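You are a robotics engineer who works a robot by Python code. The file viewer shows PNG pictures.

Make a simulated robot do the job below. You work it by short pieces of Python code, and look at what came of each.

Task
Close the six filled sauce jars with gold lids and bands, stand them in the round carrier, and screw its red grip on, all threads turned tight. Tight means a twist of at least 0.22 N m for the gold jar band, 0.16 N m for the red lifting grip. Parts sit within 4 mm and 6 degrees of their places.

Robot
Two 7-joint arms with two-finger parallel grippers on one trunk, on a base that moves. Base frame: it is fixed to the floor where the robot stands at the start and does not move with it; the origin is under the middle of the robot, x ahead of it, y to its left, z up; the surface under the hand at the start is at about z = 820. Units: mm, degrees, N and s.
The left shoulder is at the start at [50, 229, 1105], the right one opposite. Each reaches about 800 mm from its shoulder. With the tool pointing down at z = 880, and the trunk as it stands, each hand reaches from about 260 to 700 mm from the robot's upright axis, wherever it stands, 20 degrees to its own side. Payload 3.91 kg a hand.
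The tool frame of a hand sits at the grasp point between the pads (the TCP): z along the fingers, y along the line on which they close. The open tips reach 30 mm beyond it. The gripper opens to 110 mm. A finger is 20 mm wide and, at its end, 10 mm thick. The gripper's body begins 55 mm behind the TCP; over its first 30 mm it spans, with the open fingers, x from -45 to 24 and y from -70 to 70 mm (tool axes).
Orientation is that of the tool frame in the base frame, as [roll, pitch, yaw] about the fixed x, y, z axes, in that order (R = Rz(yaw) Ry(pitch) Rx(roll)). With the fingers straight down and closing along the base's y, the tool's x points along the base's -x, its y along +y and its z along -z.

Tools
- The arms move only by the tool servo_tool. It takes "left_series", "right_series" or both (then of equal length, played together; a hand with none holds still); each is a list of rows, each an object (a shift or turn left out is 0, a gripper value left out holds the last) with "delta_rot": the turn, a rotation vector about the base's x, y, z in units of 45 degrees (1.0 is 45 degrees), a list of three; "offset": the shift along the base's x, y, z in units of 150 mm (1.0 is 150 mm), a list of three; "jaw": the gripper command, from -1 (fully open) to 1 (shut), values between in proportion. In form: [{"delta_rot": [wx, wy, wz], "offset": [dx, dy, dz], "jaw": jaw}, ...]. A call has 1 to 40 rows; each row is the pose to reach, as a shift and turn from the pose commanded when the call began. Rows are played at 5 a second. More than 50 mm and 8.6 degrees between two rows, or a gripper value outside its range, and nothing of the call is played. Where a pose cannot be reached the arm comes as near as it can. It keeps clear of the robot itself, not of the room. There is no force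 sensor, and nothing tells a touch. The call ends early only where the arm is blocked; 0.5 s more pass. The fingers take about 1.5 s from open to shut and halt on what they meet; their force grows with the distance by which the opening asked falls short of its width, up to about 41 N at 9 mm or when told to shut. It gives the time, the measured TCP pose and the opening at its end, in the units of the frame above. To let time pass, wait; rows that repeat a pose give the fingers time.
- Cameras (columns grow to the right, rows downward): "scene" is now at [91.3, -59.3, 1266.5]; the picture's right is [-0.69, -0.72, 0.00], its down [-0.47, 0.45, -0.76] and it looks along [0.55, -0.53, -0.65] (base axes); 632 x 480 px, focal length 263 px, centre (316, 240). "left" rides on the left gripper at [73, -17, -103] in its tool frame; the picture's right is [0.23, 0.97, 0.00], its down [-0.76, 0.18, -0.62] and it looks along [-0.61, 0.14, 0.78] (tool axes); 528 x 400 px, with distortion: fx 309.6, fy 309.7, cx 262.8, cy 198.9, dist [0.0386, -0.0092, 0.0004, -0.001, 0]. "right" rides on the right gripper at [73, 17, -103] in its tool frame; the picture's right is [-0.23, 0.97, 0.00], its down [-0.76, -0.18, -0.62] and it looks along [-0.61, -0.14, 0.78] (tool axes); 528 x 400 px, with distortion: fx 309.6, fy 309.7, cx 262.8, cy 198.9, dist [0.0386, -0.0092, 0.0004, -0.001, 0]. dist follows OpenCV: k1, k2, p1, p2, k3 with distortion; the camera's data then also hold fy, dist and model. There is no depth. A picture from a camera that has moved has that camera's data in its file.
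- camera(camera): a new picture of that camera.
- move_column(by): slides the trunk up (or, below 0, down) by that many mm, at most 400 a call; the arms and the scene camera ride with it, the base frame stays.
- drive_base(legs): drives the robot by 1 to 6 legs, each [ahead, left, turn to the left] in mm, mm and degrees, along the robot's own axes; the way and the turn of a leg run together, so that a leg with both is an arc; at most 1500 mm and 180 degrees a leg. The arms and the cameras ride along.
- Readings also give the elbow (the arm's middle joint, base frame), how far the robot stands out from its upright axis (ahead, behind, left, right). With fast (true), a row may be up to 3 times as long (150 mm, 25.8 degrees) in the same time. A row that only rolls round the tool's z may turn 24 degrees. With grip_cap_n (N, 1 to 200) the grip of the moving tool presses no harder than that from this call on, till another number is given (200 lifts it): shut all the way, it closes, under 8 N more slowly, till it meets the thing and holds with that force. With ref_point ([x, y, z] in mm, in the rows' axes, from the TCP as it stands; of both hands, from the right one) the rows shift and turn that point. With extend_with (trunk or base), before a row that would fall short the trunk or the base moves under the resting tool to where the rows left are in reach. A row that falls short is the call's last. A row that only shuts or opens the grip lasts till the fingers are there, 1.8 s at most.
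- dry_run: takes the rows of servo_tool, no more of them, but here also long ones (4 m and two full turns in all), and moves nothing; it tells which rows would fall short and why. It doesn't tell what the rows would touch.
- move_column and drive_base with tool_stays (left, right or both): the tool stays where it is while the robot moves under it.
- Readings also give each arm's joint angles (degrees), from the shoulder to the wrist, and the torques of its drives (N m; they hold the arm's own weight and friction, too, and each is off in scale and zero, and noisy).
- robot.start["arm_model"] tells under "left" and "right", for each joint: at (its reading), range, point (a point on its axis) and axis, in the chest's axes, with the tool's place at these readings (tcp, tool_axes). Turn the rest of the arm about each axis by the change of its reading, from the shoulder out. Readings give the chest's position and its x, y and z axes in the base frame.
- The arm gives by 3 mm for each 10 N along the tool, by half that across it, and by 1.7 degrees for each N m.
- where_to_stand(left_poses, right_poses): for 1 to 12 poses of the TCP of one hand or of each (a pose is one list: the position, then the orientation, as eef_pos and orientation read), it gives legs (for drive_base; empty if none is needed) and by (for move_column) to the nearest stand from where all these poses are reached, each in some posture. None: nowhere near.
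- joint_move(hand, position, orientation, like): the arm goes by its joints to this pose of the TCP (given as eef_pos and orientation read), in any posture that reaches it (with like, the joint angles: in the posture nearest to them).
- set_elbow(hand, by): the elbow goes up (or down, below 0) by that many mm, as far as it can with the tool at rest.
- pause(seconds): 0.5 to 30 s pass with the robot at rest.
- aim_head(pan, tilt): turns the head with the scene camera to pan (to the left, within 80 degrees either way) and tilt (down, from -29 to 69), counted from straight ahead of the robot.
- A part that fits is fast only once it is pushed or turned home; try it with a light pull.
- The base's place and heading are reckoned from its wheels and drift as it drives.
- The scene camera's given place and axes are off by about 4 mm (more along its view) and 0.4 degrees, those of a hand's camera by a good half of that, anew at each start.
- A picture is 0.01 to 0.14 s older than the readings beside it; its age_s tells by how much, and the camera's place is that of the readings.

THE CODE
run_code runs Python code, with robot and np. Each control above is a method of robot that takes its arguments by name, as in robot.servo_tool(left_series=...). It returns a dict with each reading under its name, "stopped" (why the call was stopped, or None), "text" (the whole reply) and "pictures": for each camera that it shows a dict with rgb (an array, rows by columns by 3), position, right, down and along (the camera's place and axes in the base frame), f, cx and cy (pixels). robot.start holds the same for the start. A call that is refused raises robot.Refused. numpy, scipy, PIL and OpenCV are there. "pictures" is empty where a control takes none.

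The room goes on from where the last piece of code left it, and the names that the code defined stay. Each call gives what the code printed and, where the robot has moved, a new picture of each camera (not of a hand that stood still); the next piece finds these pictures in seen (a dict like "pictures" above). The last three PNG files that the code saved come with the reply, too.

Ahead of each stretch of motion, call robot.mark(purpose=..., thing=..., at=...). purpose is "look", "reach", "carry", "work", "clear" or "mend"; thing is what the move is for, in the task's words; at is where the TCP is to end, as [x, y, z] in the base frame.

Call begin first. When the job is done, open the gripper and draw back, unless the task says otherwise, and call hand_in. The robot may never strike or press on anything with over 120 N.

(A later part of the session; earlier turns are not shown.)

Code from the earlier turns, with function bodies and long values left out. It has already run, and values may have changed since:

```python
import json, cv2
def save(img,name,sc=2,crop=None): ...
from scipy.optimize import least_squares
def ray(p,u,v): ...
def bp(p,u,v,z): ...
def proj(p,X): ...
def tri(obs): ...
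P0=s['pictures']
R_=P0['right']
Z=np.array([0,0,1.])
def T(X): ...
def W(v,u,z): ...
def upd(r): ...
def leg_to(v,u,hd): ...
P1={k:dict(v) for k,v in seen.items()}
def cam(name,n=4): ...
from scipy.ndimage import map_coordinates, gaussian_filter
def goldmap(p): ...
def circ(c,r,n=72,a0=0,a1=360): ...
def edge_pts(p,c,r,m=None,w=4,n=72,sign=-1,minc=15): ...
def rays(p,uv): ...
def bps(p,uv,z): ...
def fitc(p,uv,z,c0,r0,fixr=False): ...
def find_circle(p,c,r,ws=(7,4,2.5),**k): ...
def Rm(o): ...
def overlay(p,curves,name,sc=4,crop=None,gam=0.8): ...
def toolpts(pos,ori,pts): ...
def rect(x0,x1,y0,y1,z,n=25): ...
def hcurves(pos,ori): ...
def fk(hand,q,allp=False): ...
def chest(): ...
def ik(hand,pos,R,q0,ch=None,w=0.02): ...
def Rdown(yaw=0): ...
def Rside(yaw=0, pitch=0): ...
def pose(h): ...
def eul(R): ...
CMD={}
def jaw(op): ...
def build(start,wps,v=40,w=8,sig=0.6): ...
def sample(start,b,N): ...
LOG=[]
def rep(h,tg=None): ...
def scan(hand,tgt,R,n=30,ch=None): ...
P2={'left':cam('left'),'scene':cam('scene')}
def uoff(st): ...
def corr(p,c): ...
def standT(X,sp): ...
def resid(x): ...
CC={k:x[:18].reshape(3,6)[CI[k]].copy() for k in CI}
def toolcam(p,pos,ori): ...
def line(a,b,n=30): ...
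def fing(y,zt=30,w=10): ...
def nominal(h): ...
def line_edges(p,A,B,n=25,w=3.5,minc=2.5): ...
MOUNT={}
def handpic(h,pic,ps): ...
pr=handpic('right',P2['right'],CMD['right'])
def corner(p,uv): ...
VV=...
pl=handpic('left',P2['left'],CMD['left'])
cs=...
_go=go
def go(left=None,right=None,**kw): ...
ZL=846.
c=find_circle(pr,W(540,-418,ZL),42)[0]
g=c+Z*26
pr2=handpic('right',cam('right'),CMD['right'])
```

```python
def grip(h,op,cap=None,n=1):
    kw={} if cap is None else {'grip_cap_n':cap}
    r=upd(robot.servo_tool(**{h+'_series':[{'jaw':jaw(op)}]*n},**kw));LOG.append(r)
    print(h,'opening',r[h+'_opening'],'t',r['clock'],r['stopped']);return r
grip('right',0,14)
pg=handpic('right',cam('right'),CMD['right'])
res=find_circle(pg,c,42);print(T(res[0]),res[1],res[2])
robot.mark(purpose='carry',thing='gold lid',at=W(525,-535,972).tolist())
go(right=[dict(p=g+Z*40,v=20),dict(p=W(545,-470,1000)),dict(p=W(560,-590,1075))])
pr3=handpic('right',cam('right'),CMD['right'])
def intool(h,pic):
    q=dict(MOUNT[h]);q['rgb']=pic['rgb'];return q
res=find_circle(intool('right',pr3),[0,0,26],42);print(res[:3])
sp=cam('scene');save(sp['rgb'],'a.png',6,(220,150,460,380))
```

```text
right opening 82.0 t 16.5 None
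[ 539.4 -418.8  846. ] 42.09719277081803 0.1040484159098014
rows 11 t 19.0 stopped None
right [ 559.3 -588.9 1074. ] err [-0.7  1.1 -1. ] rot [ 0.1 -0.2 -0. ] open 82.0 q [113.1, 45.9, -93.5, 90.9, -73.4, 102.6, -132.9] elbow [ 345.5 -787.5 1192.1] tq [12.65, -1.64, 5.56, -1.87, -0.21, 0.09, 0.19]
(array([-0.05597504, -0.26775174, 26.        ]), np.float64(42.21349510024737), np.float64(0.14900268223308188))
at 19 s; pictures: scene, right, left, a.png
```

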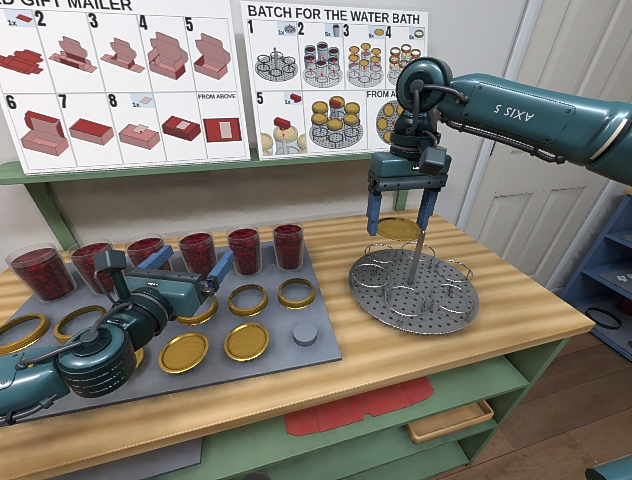

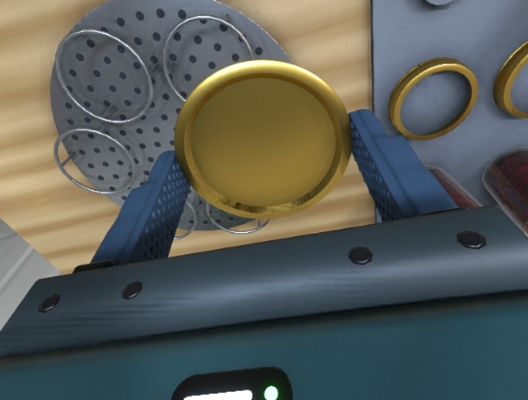

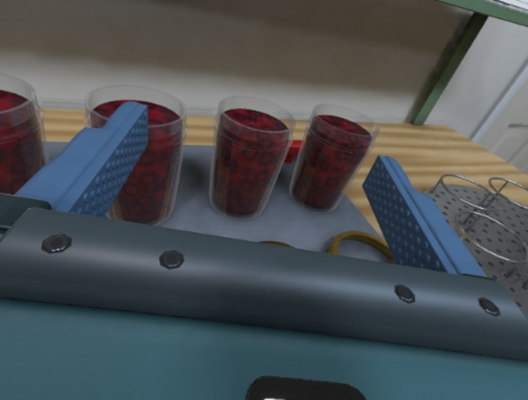

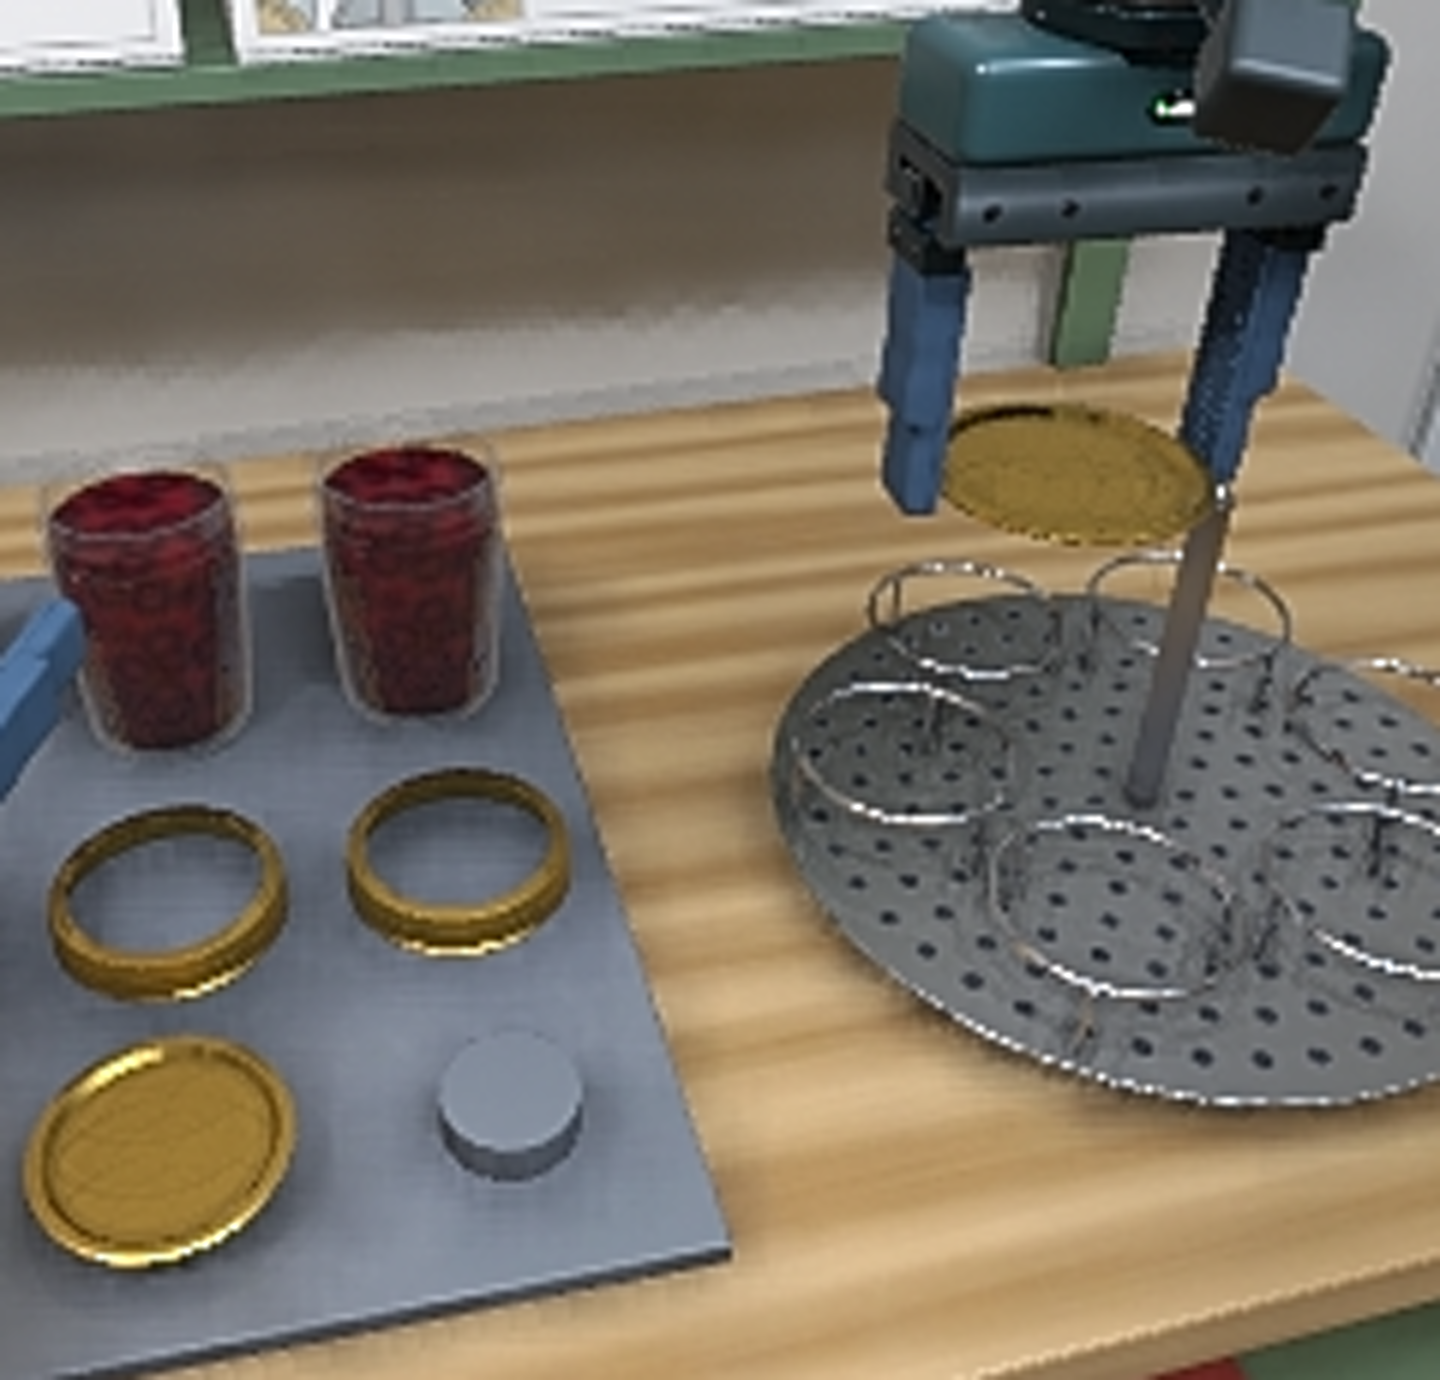

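```python
SC=corr(sp,CC['scene'])
def greymap(p):
    im=p['rgb'].astype(float);return im[...,2]-im[...,0]
for z in (822,826,830,834):
    out=[]
    for p in (pr3,P1['right'],SC,P1['left'],pr):
        c0=W(660,-737,z);r0=172
        for w in (9,5,3):
            uv=edge_pts(p,c0,r0,m=greymap(p),w=w,n=240,minc=6)
            c0,r1,e,n=fitc(p,uv,z,c0,r0,p is pr or p is P1['left']);r0=r1
        out.append(f"{T(c0)[:2]} {r0:.1f} {e:.2f} {n}")
    print(z,out)
for u,v in ((590,329),(400,377),(200,427),(0,477)): print('edge',T(bp(SC,u,v,820)))
print('edgeR',T(bp(P1['right'],31,135,820)),T(bp(P1['right'],250,67,820)),'edgeL',T(bp(P1['left'],180,0,820)),T(bp(P1['left'],527,74,820)))
print('mat corner',T(bp(pr,156.3,12.8,824)),T(bp(pr2,101,41,824)))
# jars: rim
def rimfit(views,c,r,z=None):
    pass
cs=[]
for i in range(3,6):
    c=W(793,142-112*i-(1.5 if i==5 else 0),824);cs+= [circ(c+Z*3,36,60),circ(c+Z*120,41,60)]
overlay(pl,cs,'a.png',5,(70,70,400,250))
overlay(SC,cs,'b.png',10,(165,215,320,290))
save(pr3['rgb'],'c.png',3,(0,0,528,280))
```

```text
822 ['[ 676.2 -709.7] 153.4 1.54 40', '[ 650.7 -703.3] 157.8 0.20 124', '[ 654.3 -707.4] 158.0 0.58 237', '[ 663.  -715.9] 172.0 0.42 47', '[ 653.2 -726.4] 172.0 0.43 30']
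826 ['[ 651.7 -713.1] 175.0 1.11 35', '[ 647.3 -703.2] 156.2 0.20 124', '[ 650.3 -704.4] 156.6 0.57 237', '[ 652.1 -723.3] 172.0 1.54 54', '[ 650.8 -724.1] 172.0 0.67 29']
830 ['[ 668.4 -715.2] 156.7 1.47 41', '[ 644.  -703.1] 154.5 0.20 124', '[ 646.3 -701.5] 155.2 0.56 237', '[ 649.8 -722.2] 172.0 1.67 51', '[ 638.6 -719.3] 172.0 0.12 6']
834 ['[ 666.4 -714.9] 155.4 1.31 45', '[ 640.6 -703. ] 152.9 0.20 124', '[ 642.3 -698.5] 153.8 0.56 237', '[ 646.5 -721.6] 172.0 1.32 53', '[ 661.1 -737.9] 172.0 0.00 1']
edge [  450.6 -1017.3   820. ]
edge [ 429.1 -570.6  820. ]
edge [ 413.7 -234.6  820. ]
edge [402.2  16.2 820. ]
edgeR [  455.7 -1039.2   820. ] [ 432.7 -731.6  820. ] edgeL [ 427.6 -495.   820. ] [403.6 -38.5 820. ]
mat corner [ 481.2 -478.1  824. ] [ 480.9 -478.4  824. ]
at 19 s; pictures: a.png, b.png, c.png
```

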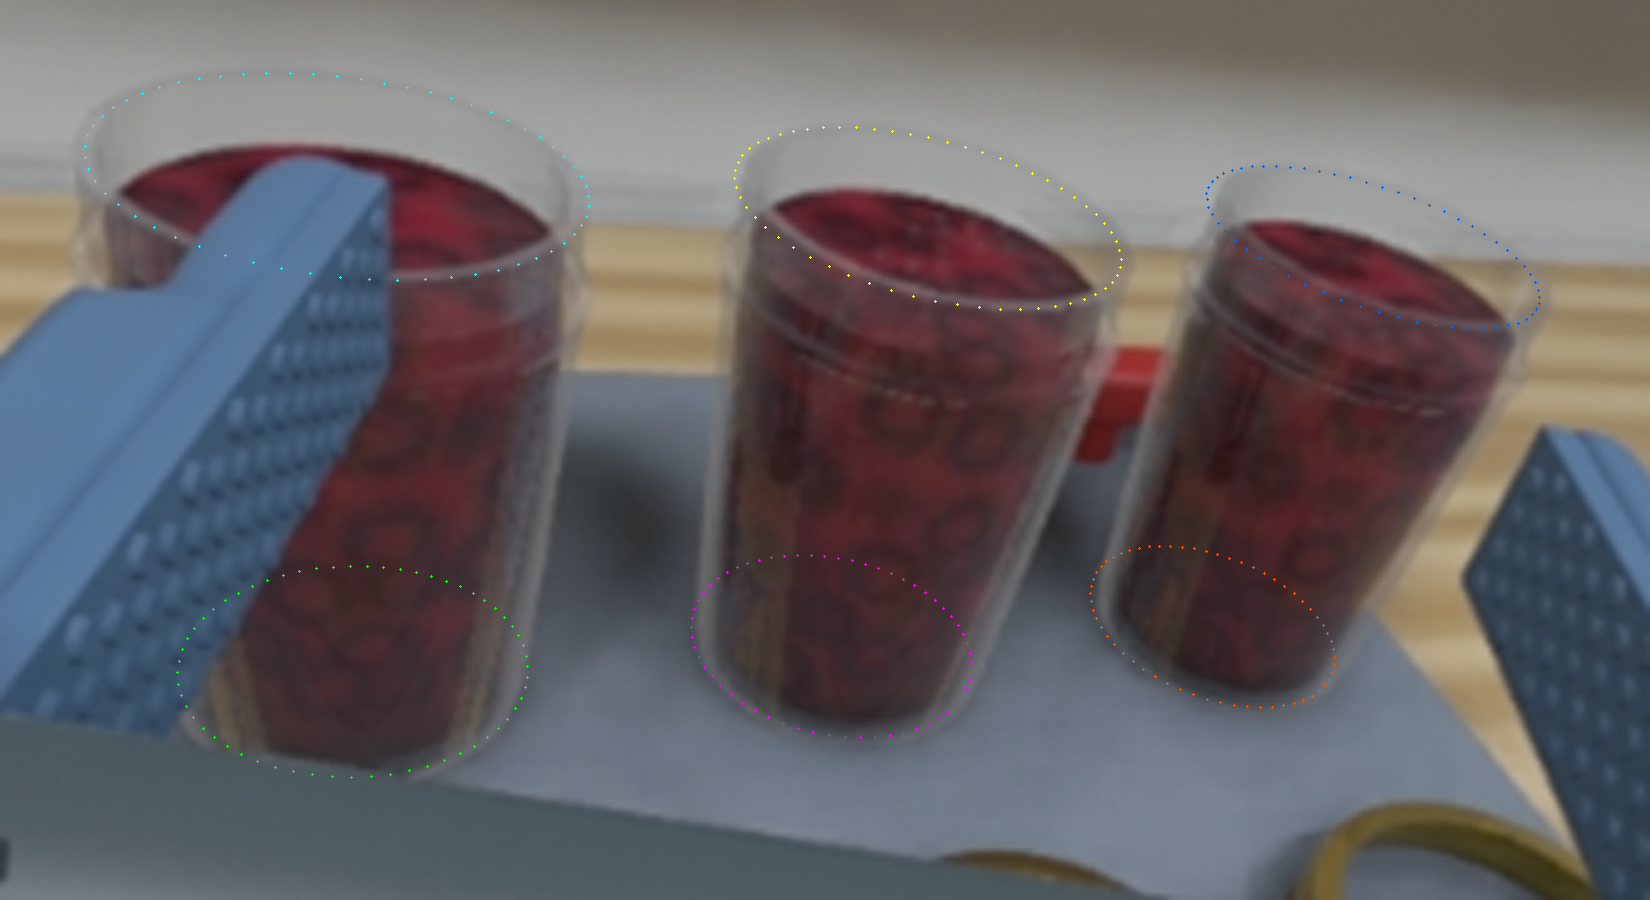

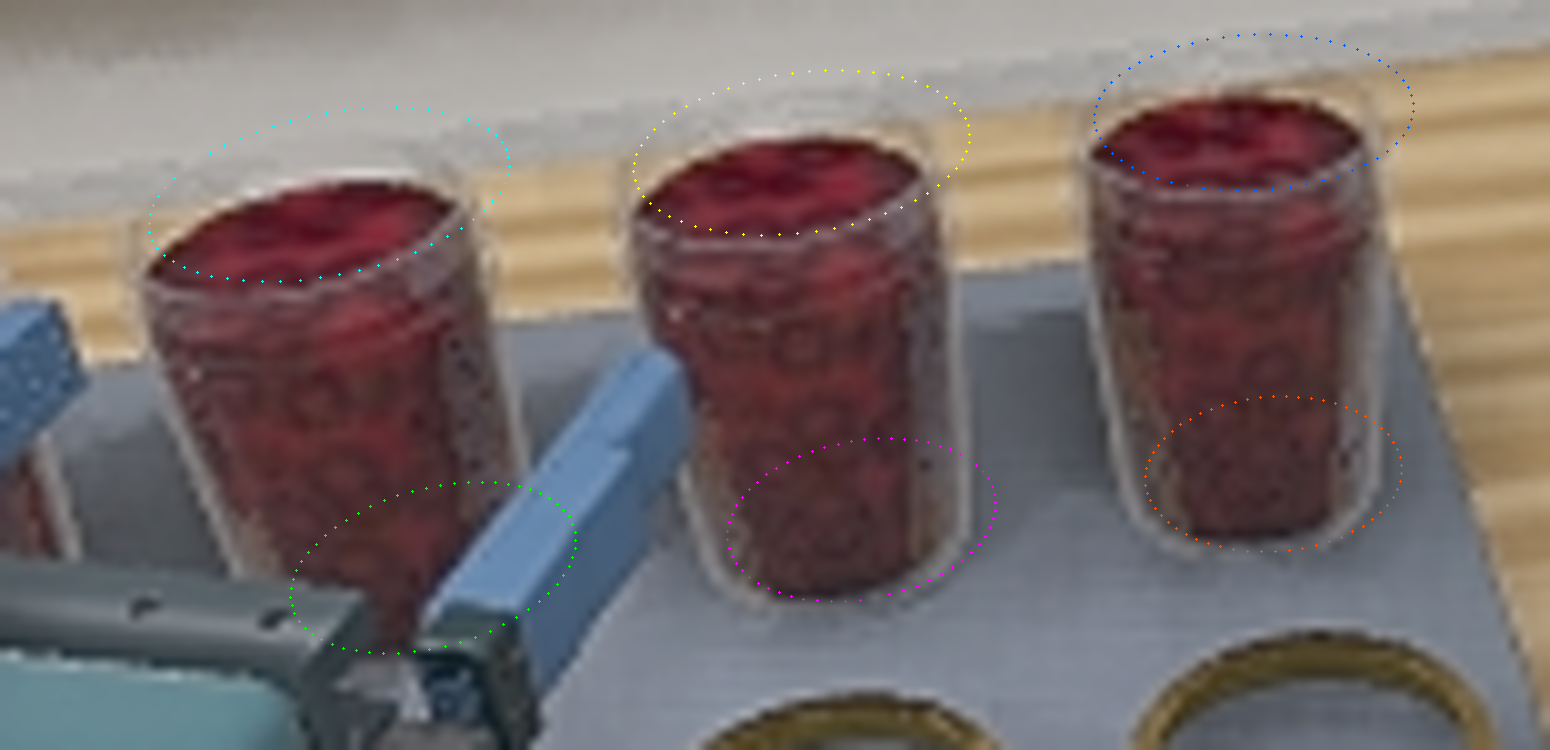

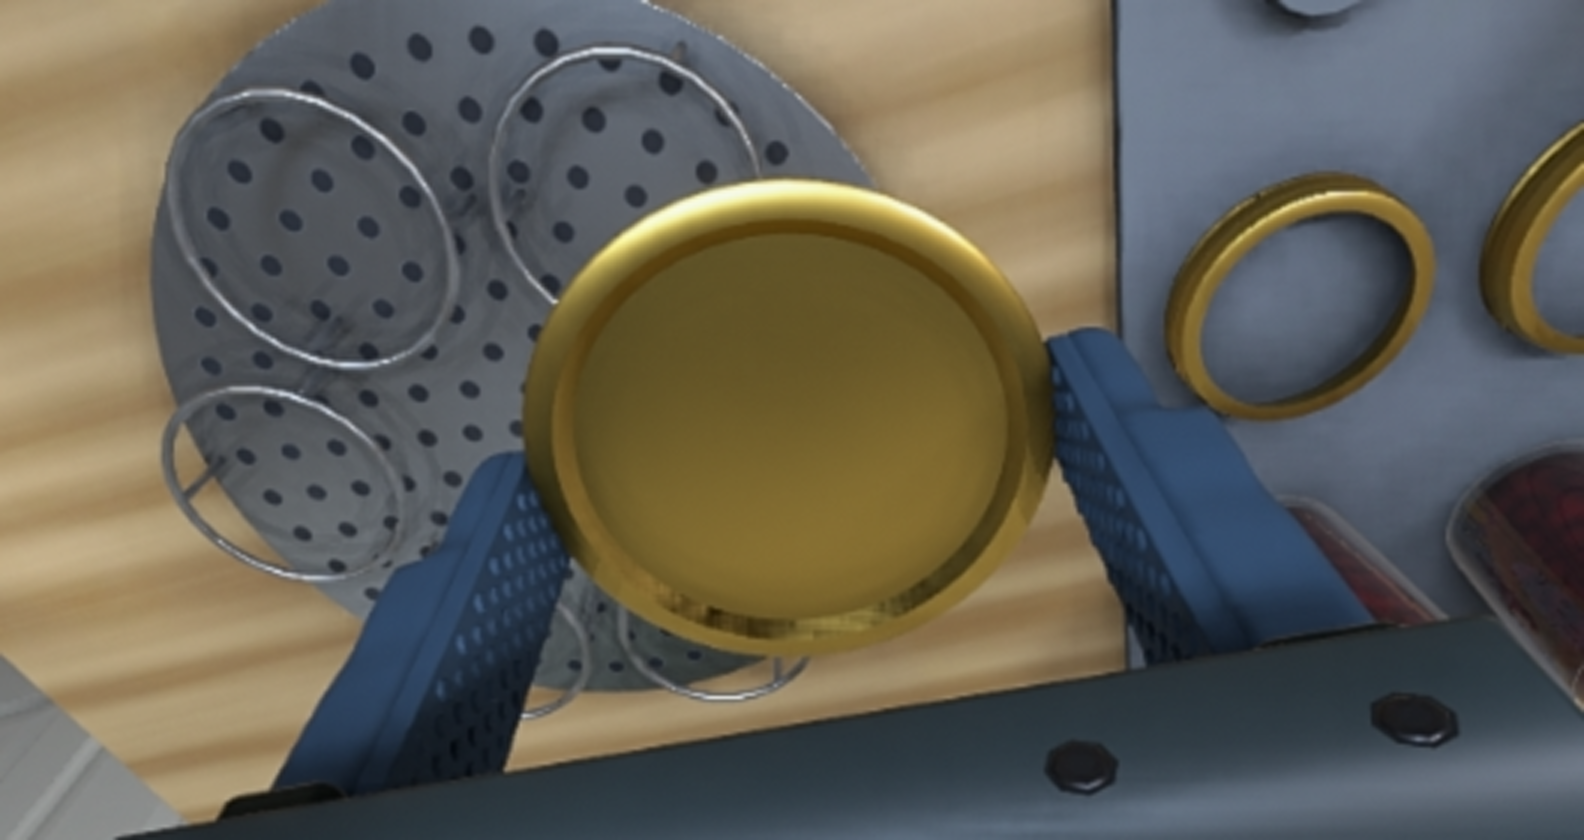

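```python
ZG=902.
wp=[dict(p=W(640,-405,935),R=Rside(0),op=100),dict(p=W(690,-420,ZG),R=Rside(0),v=25)]
go(left=wp,dry=True)
robot.mark(purpose='reach',thing='filled sauce jar',at=W(778,-420,ZG).tolist())
go(left=wp)
pl2=handpic('left',cam('left'),CMD['left'])
overlay(pl2,[circ(W(790,-420,944),41,90),circ(W(790,-420,827),36,90)],'a.png',3,(0,0,528,300))
```

```text
10 every row is in reach
rows 10 t 21.3 stopped None
left [ 691.2 -419.8  902.7] err [1.2 0.2 0.7] rot [-0.2 -0.2  0.1] open 100.1 q [64.6, 0.1, -94.9, 72.5, -26.5, -75.8, -77.7] elbow [ 409.2 -142.2  971.5] tq [14.34, -2.08, 6.29, 2.63, -0.99, -0.15, 0.13]
at 21 s; pictures: scene, left, a.png
```

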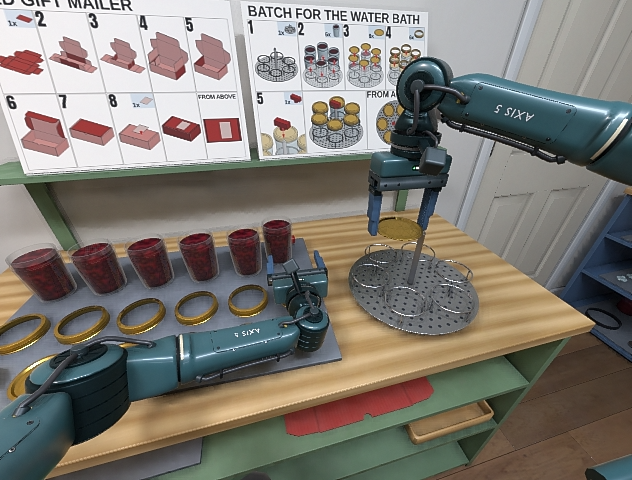

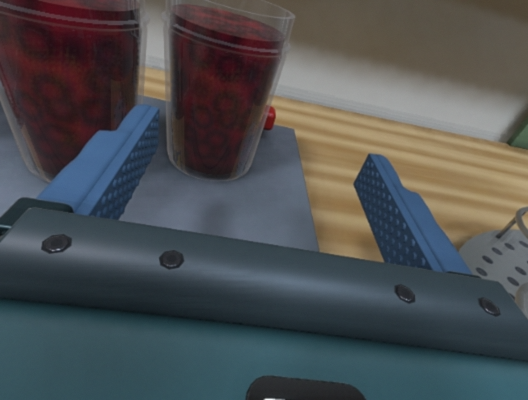

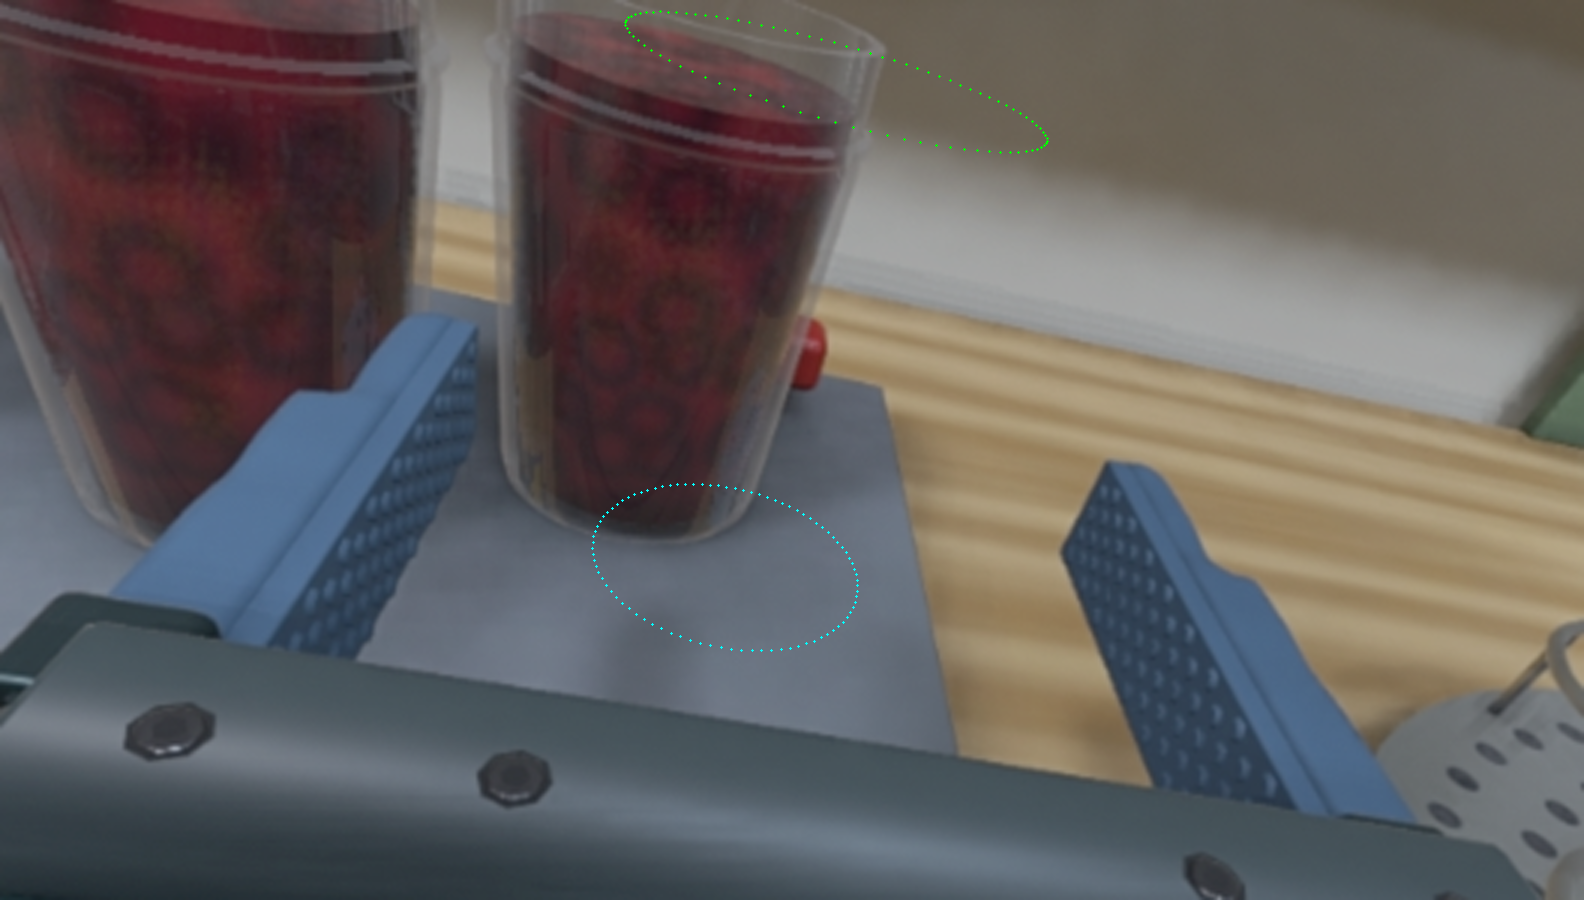

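```python
st=(W(600,-230,1000),Rside(-20));b=build(st,wp);rows=sample(st,b,10)
for r_ in rows: print(T(st[0]+150*np.array(r_['offset'])),(45*np.array(r_['delta_rot'])).round(1),r_.get('jaw'))
print(LOG[-1]['text'])
sp2=cam('scene')
a=sp['rgb'][205:300,215:345];b=sp2['rgb'][205:300,215:345]
save(np.concatenate([a,b],1),'a.png',6)
print(T(bp(pl2,217,180,824)),T(bp(SC,290,269.5,824)),T(bp(SC,246.5,275.5,824)))
```

```text
[ 601.8 -237.8  997.1] [0.  0.  0.9] -0.8181818181818181
[ 607.6 -263.5  987.6] [0.  0.  3.8] -0.8181818181818181
[ 615.  -295.6  975.6] [0.  0.  7.5] -0.8181818181818181
[ 622.9 -330.3  962.8] [ 0.   0.  11.5] -0.8181818181818181
[ 630.5 -362.9  950.6] [ 0.   0.  15.2] -0.8181818181818181
[ 639.5 -391.8  938.4] [ 0.   0.  18.4] -0.8181818181818181
[ 654.4 -408.1  925.8] [ 0.   0.  19.9] None
[ 671.7 -414.5  914.1] [ 0.  0. 20.] None
[ 685.7 -418.7  904.8] [ 0.  0. 20.] None
[ 690. -420.  902.] [ 0.  0. 20.] None
clock: 21.3
left_eef_pos: [462.4, -663.4, 902.7]
left_orientation: [30.4, -89.7, 125.9]
left_opening: 100.1
left_joint angles: [64.6, 0.1, -94.9, 72.5, -26.5, -75.8, -77.7]
left_joint torques: [14.34, -2.08, 6.29, 2.63, -0.99, -0.15, 0.13]
left_elbow: [316.8, -295.5, 971.5]
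right_eef_pos: [273.3, -765.1, 1074.1]
right_orientation: [179.9, 0.1, 156.1]
right_opening: 82.0
right_joint angles: [113.0, 45.9, -93.5, 91.0, -73.5, 102.6, -132.8]
right_joint torques: [12.53, -2.56, 5.52, -1.55, -0.12, -0.05, 0.19]
right_elbow: [-2.7, -861.1, 1191.9]
left joints allow a turn about the tool's z of: [130.0, -270.0]
trunk travel left (down, up): [-325.0, 178.0]
robot x, y, heading: [-71.1, -359.8, -23.3]
stands out: [639.0, 295.0, 295.0, 502.0]
chest position: [-71.0, -356.3, 1105.0]
chest axes: [[0.9189, -0.3946, 0.0], [0.3946, 0.9189, 0.0], [0.0, 0.0, 1.0]]
head pan, tilt: [-12.1, 32.1]
[ 795.8 -399.1  824. ] [ 762.6 -410.6  824. ] [ 758.6 -295.1  824. ]
at 21 s; pictures: a.png
```

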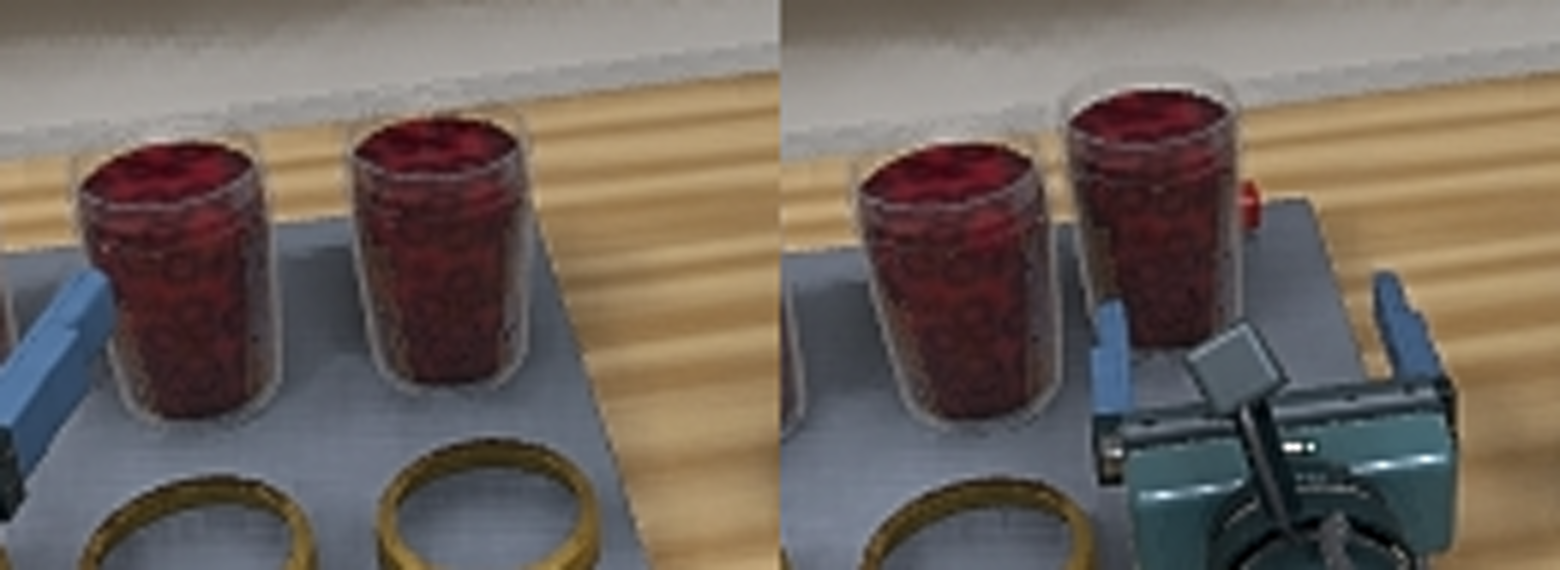

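```python
def redmap(p):
    im=gaussian_filter(p['rgb'].astype(float),(0.5,0.5,0));return 100*(im[...,0]-im[...,1])/(im[...,0]+im[...,1]+20)
m=redmap(pl2);save(np.clip(m*5+40,0,255).astype(np.uint8),'a.png',3,(0,0,528,260))
m=redmap(pl);save(np.clip(m*5+40,0,255).astype(np.uint8),'b.png',4,(50,60,420,260))
g=(255*np.clip(pl2['rgb']/255.*1.5,0,1)**0.8).astype(np.uint8);save(g,'c.png',5,(0,0,310,200))
```

```text
at 21 s; pictures: a.png, b.png, c.png
```

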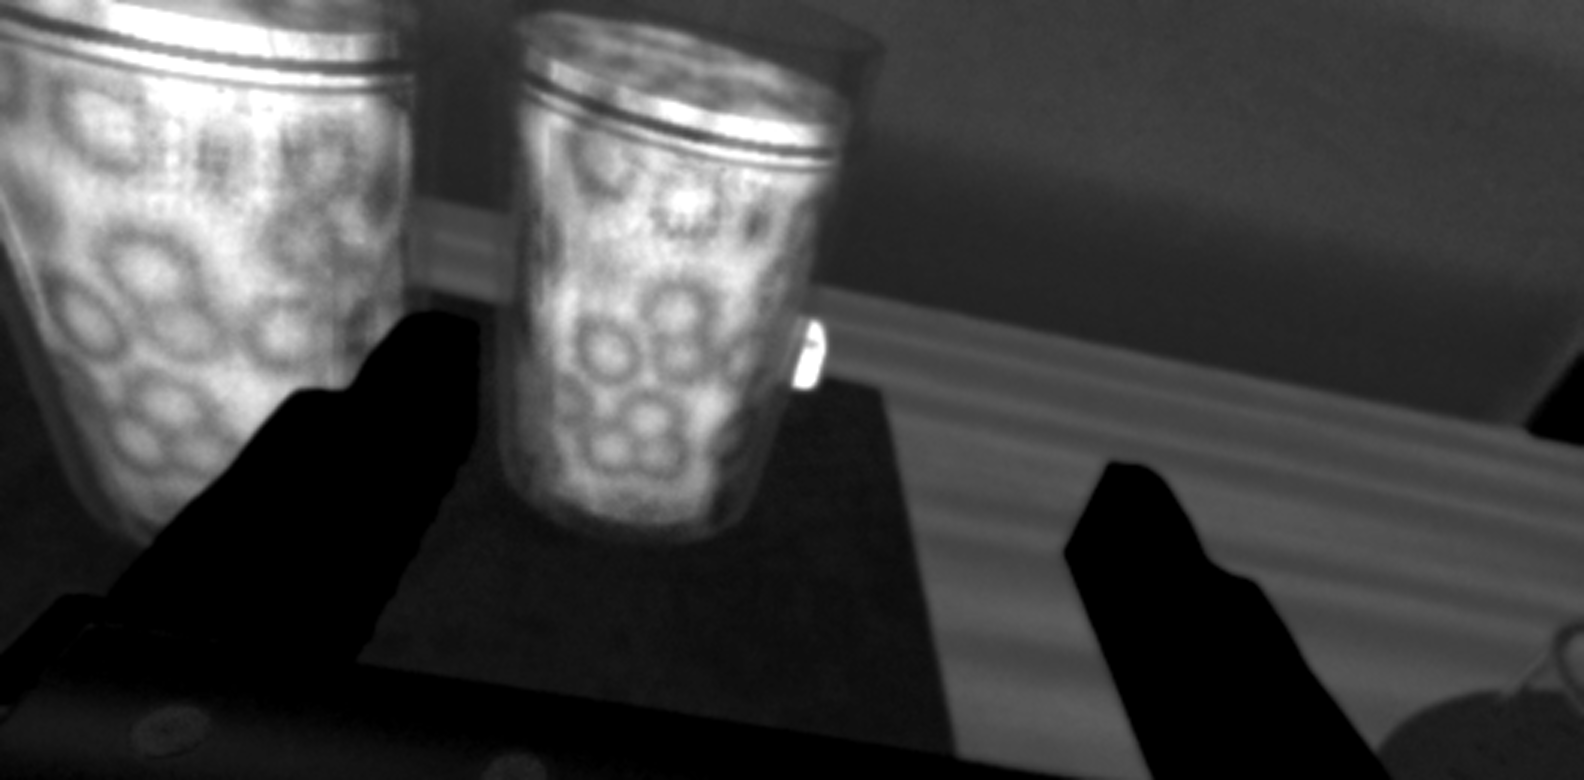

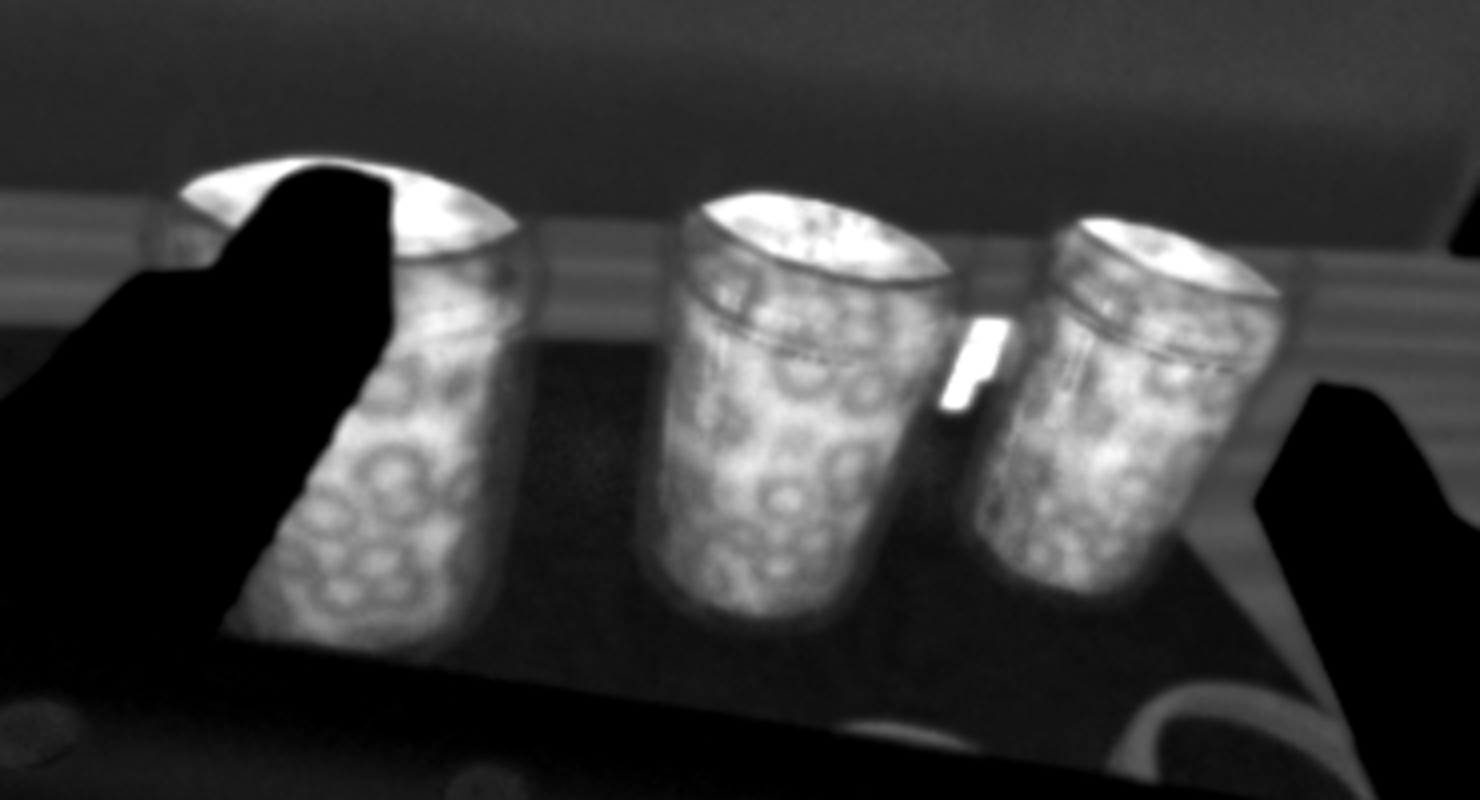

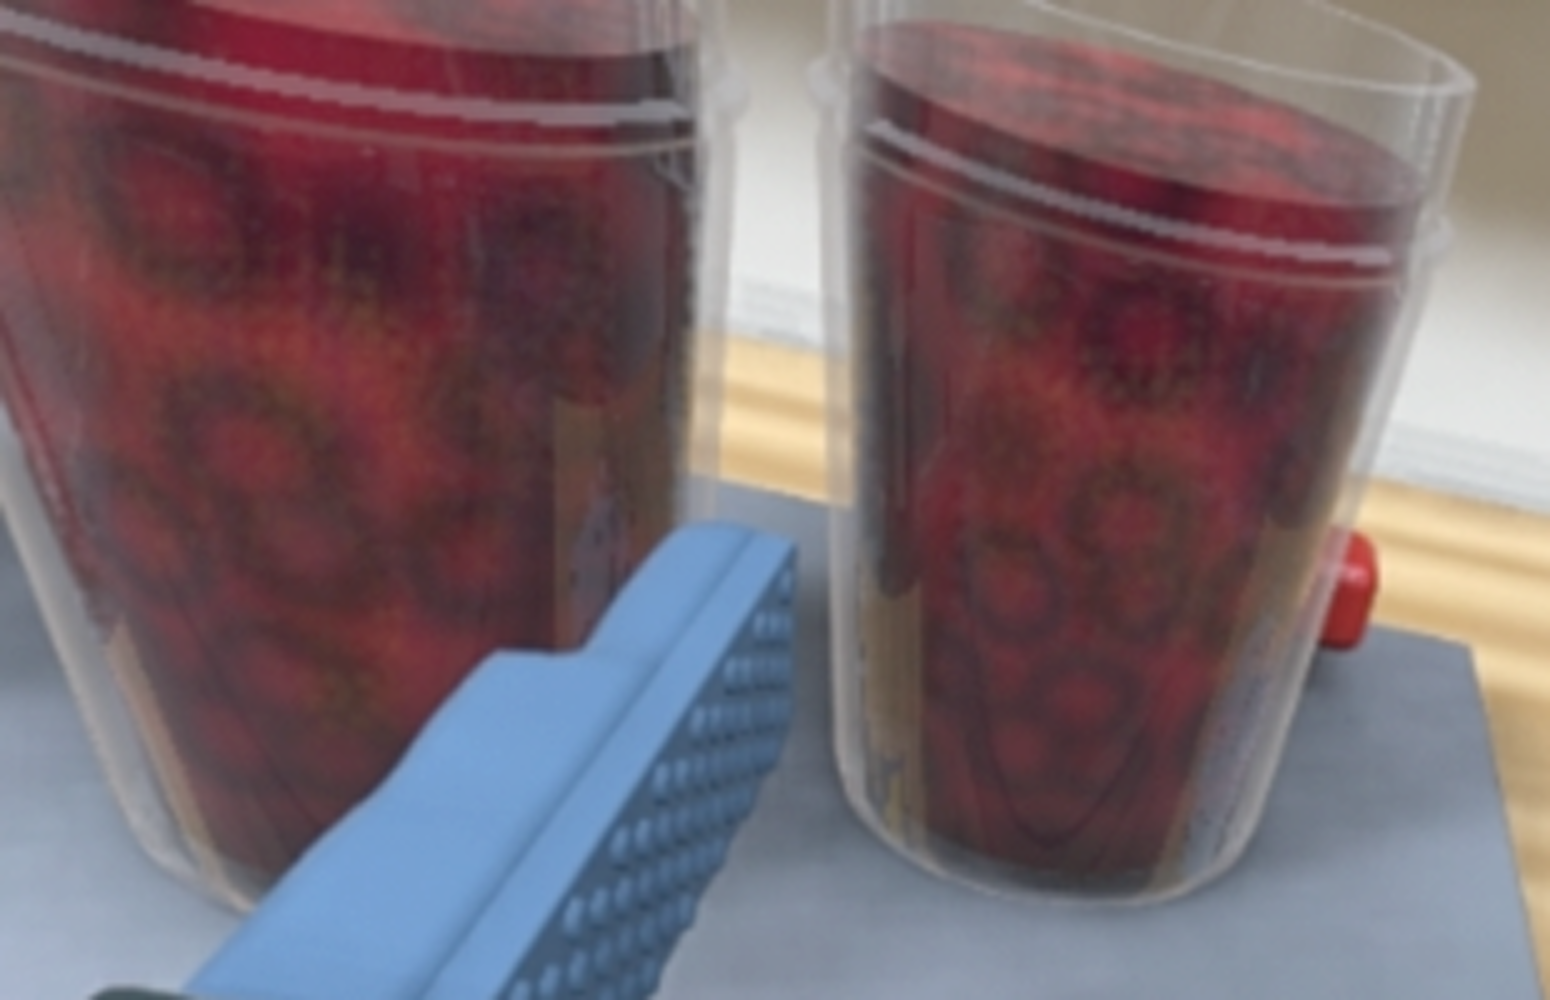

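```python
def px(pts,sc,o=(0,0)): return (np.array(pts,float)+.5)/sc-.5+o
D=[]
A=lambda p:px(p,5);B=lambda p:px(p,5,(70,70))
D+=[(pl2,'6n','sil',A([(820,150),(828,350),(832,550),(836,740),(1432,290),(1378,450),(1310,650),(1268,790)])),
(pl2,'6n','bot',A([(900,852),(1000,890),(1100,903),(1180,895)])),(pl2,'6n','rim',A([(1200,55),(1350,85),(1440,93),(1320,5),(1420,45)])),
(pl2,'6n','bead',A([(880,128),(1000,180),(1150,222),(1300,250),(1380,256)])),(pl2,'6n','sau',A([(900,80),(1000,128),(1150,172),(1300,200),(1400,207),(900,27),(1000,25),(1150,52),(1300,110),(1390,160)])),
(pl2,'5','sil',A([(735,150),(726,300),(719,470),(0,530),(60,660),(130,810)])),(pl2,'5','bot',A([(170,875),(240,912)])),(pl2,'5','bead',A([(0,14),(200,66),(400,102),(550,114),(670,113)])),(pl2,'5','sau',A([(200,0),(400,37),(550,54),(690,48)])),
(pl,'5','sil',B([(724,290),(710,470),(698,620),(1108,340),(1050,490),(985,660)])),(pl,'5','bot',B([(750,700),(850,740),(920,735)])),(pl,'5','rim',B([(780,225),(880,275),(1000,303),(1080,300),(760,148),(850,125),(950,138),(1050,178)])),(pl,'5','sau',B([(790,200),(860,189),(950,205),(1040,245),(1085,282)])),
(pl,'4','rim',B([(120,100),(270,70),(400,84),(520,130),(130,205),(180,237),(420,275),(500,262),(550,238)])),(pl,'4','sau',B([(130,183),(200,155),(280,146),(400,160),(500,198),(545,228)])),(pl,'4','sil',B([(578,340),(555,500),(530,660)])),
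(pl,'6','rim',B([(1250,235),(1330,285),(1420,316),(1490,322)])),(pl,'6','sau',B([(1260,222),(1330,228),(1420,262),(1490,305)])),(pl,'6','sil',B([(1185,300),(1140,460),(1100,590),(1520,385),(1440,510),(1355,655)])),(pl,'6','bot',B([(1150,675),(1250,706),(1310,700)]))]
JI={'4':0,'5':1,'6':2,'6n':3}
def cdist(p,uv,c,r):
    q=proj(p,circ(c,r,360));out=[]
    for a in uv:
        d=np.linalg.norm(q-a,axis=1);i=d.argmin();t=q[(i+1)%360]-q[i-1];t/=np.linalg.norm(t);out.append(t[0]*(a-q[i])[1]-t[1]*(a-q[i])[0])
    return np.array(out)
def jres(x):
    xy=x[:8].reshape(4,2);rb,k,zt,rt,zs,rs,zb,rbd,rbot=x[8:];out=[]
    for p,j,ty,uv in D:
        c=xy[JI[j]]
        if ty=='sil':
            d=rays(p,uv);o_=p['position'];e=[]
            for dd in d:
                zz=np.linspace(826,925,200);X=o_+dd*((zz-o_[2])/dd[2])[:,None]
                f=np.linalg.norm(X[:,:2]-c,axis=1)-(rb+k*(zz-824));e.append(f.min()*309/np.linalg.norm(X[f.argmin()]-o_))
            out.append(e)
        else:
            z,r={'rim':(zt,rt),'sau':(zs,rs),'bead':(zb,rbd),'bot':(826,rbot)}[ty];out.append(cdist(p,uv,np.r_[c,z],r))
    return np.concatenate(out)
x0=np.r_[np.array([W(790,-194,0)[:2],W(790,-306,0)[:2],W(790,-418,0)[:2],W(830,-398,0)[:2]]).ravel(),36,.05,944,41,928,37,924,42,35]
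o=least_squares(jres,x0,loss='soft_l1',f_scale=.5,x_scale=np.r_[np.ones(9),.01,np.ones(7)]);xj=o.x
print([T(np.r_[a,0])[:2] for a in xj[:8].reshape(4,2)],xj[8:].round(3),np.abs(o.fun).mean())
print(np.sqrt(np.diag(np.linalg.inv(o.jac.T@o.jac))).round(2)*.4)
```

```text
[array([ 786.8, -192.7]), array([ 786.1, -304.5]), array([ 786.9, -418.5]), array([ 819.5, -390.1])] [3.50580e+01 5.90000e-02 9.47233e+02 3.91820e+01 9.34249e+02 3.62440e+01
 9.30968e+02 4.32680e+01 3.11390e+01] 0.5980026916145169
[0.38  0.328 0.308 0.196 0.368 0.56  0.48  0.212 0.228 0.004 0.148 0.208
 0.116 0.228 0.468 1.612 0.384]
at 21 s; pictures: none, as the robot has not moved
```

```python
i=0
for p,j,ty,uv in D:
    print('pl2' if p is pl2 else 'pl',j,ty,o.fun[i:i+len(uv)].round(1));i+=len(uv)
def jcurves(c,z0=824,xj=xj):
    rb,k,zt,rt,zs,rs,zb,rbd,rbot=xj[8:];c=np.array(c)[:2];dz=z0-824
    return [circ(np.r_[c,zt+dz],rt,90),circ(np.r_[c,zs+dz],rs,60),circ(np.r_[c,826+dz],rbot,60)]
overlay(pl2,jcurves(xj[2:4])+jcurves(xj[6:8]),'a.png',5,(0,0,310,200),0.6)
overlay(pl,jcurves(xj[0:2])+jcurves(xj[2:4])+jcurves(xj[4:6]),'b.png',5,(70,70,400,250),0.7)
```

```text
pl2 6n sil [-0.  -0.2  0.2  0.5  0.6  0.1 -0.8 -0.3]
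pl2 6n bot [-0.1 -2.3 -2.1 -0.2]
pl2 6n rim [ 0.4  0.3  0.5 -0.8 -0.6]
pl2 6n bead [-0.2  0.3  0.1  0.3  0.5]
pl2 6n sau [-0.3  0.1 -0.2 -0.1  1.5 -0.7  0.7  1.3 -0.6 -1.6]
pl2 5 sil [-0.2 -0.5 -0.2  2.4  1.3 -0.2]
pl2 5 bot [4.7 1.4]
pl2 5 bead [-1.3 -0.6  0.1 -0.   0.2]
pl2 5 sau [-1.1 -0.8 -0.   2.4]
pl 5 sil [-0.4 -0.4 -0.4  1.9 -0.3 -0. ]
pl 5 bot [-2.1 -1.3  0.3]
pl 5 rim [-0.6 -1.2 -0.6  0.1  0.3  0.7  0.8  0.4]
pl 5 sau [-0.1  0.4  0.1 -0.1  0.5]
pl 4 rim [ 0.2  0.4  0.4 -0.2 -0.8  0.3  0.3  0.  -0.5]
pl 4 sau [ 0.8  0.1 -0.1 -0.6 -1.   0. ]
pl 4 sil [0.4 0.6 0.5]
pl 6 rim [ 0.   0.   0.1 -0.6]
pl 6 sau [-0.  -0.3 -1.  -0.5]
pl 6 sil [-0.5 -0.4  0.3  1.  -0.4 -0.2]
pl 6 bot [ 0.2 -1.3  0.1]
at 21 s; pictures: a.png, b.png
```

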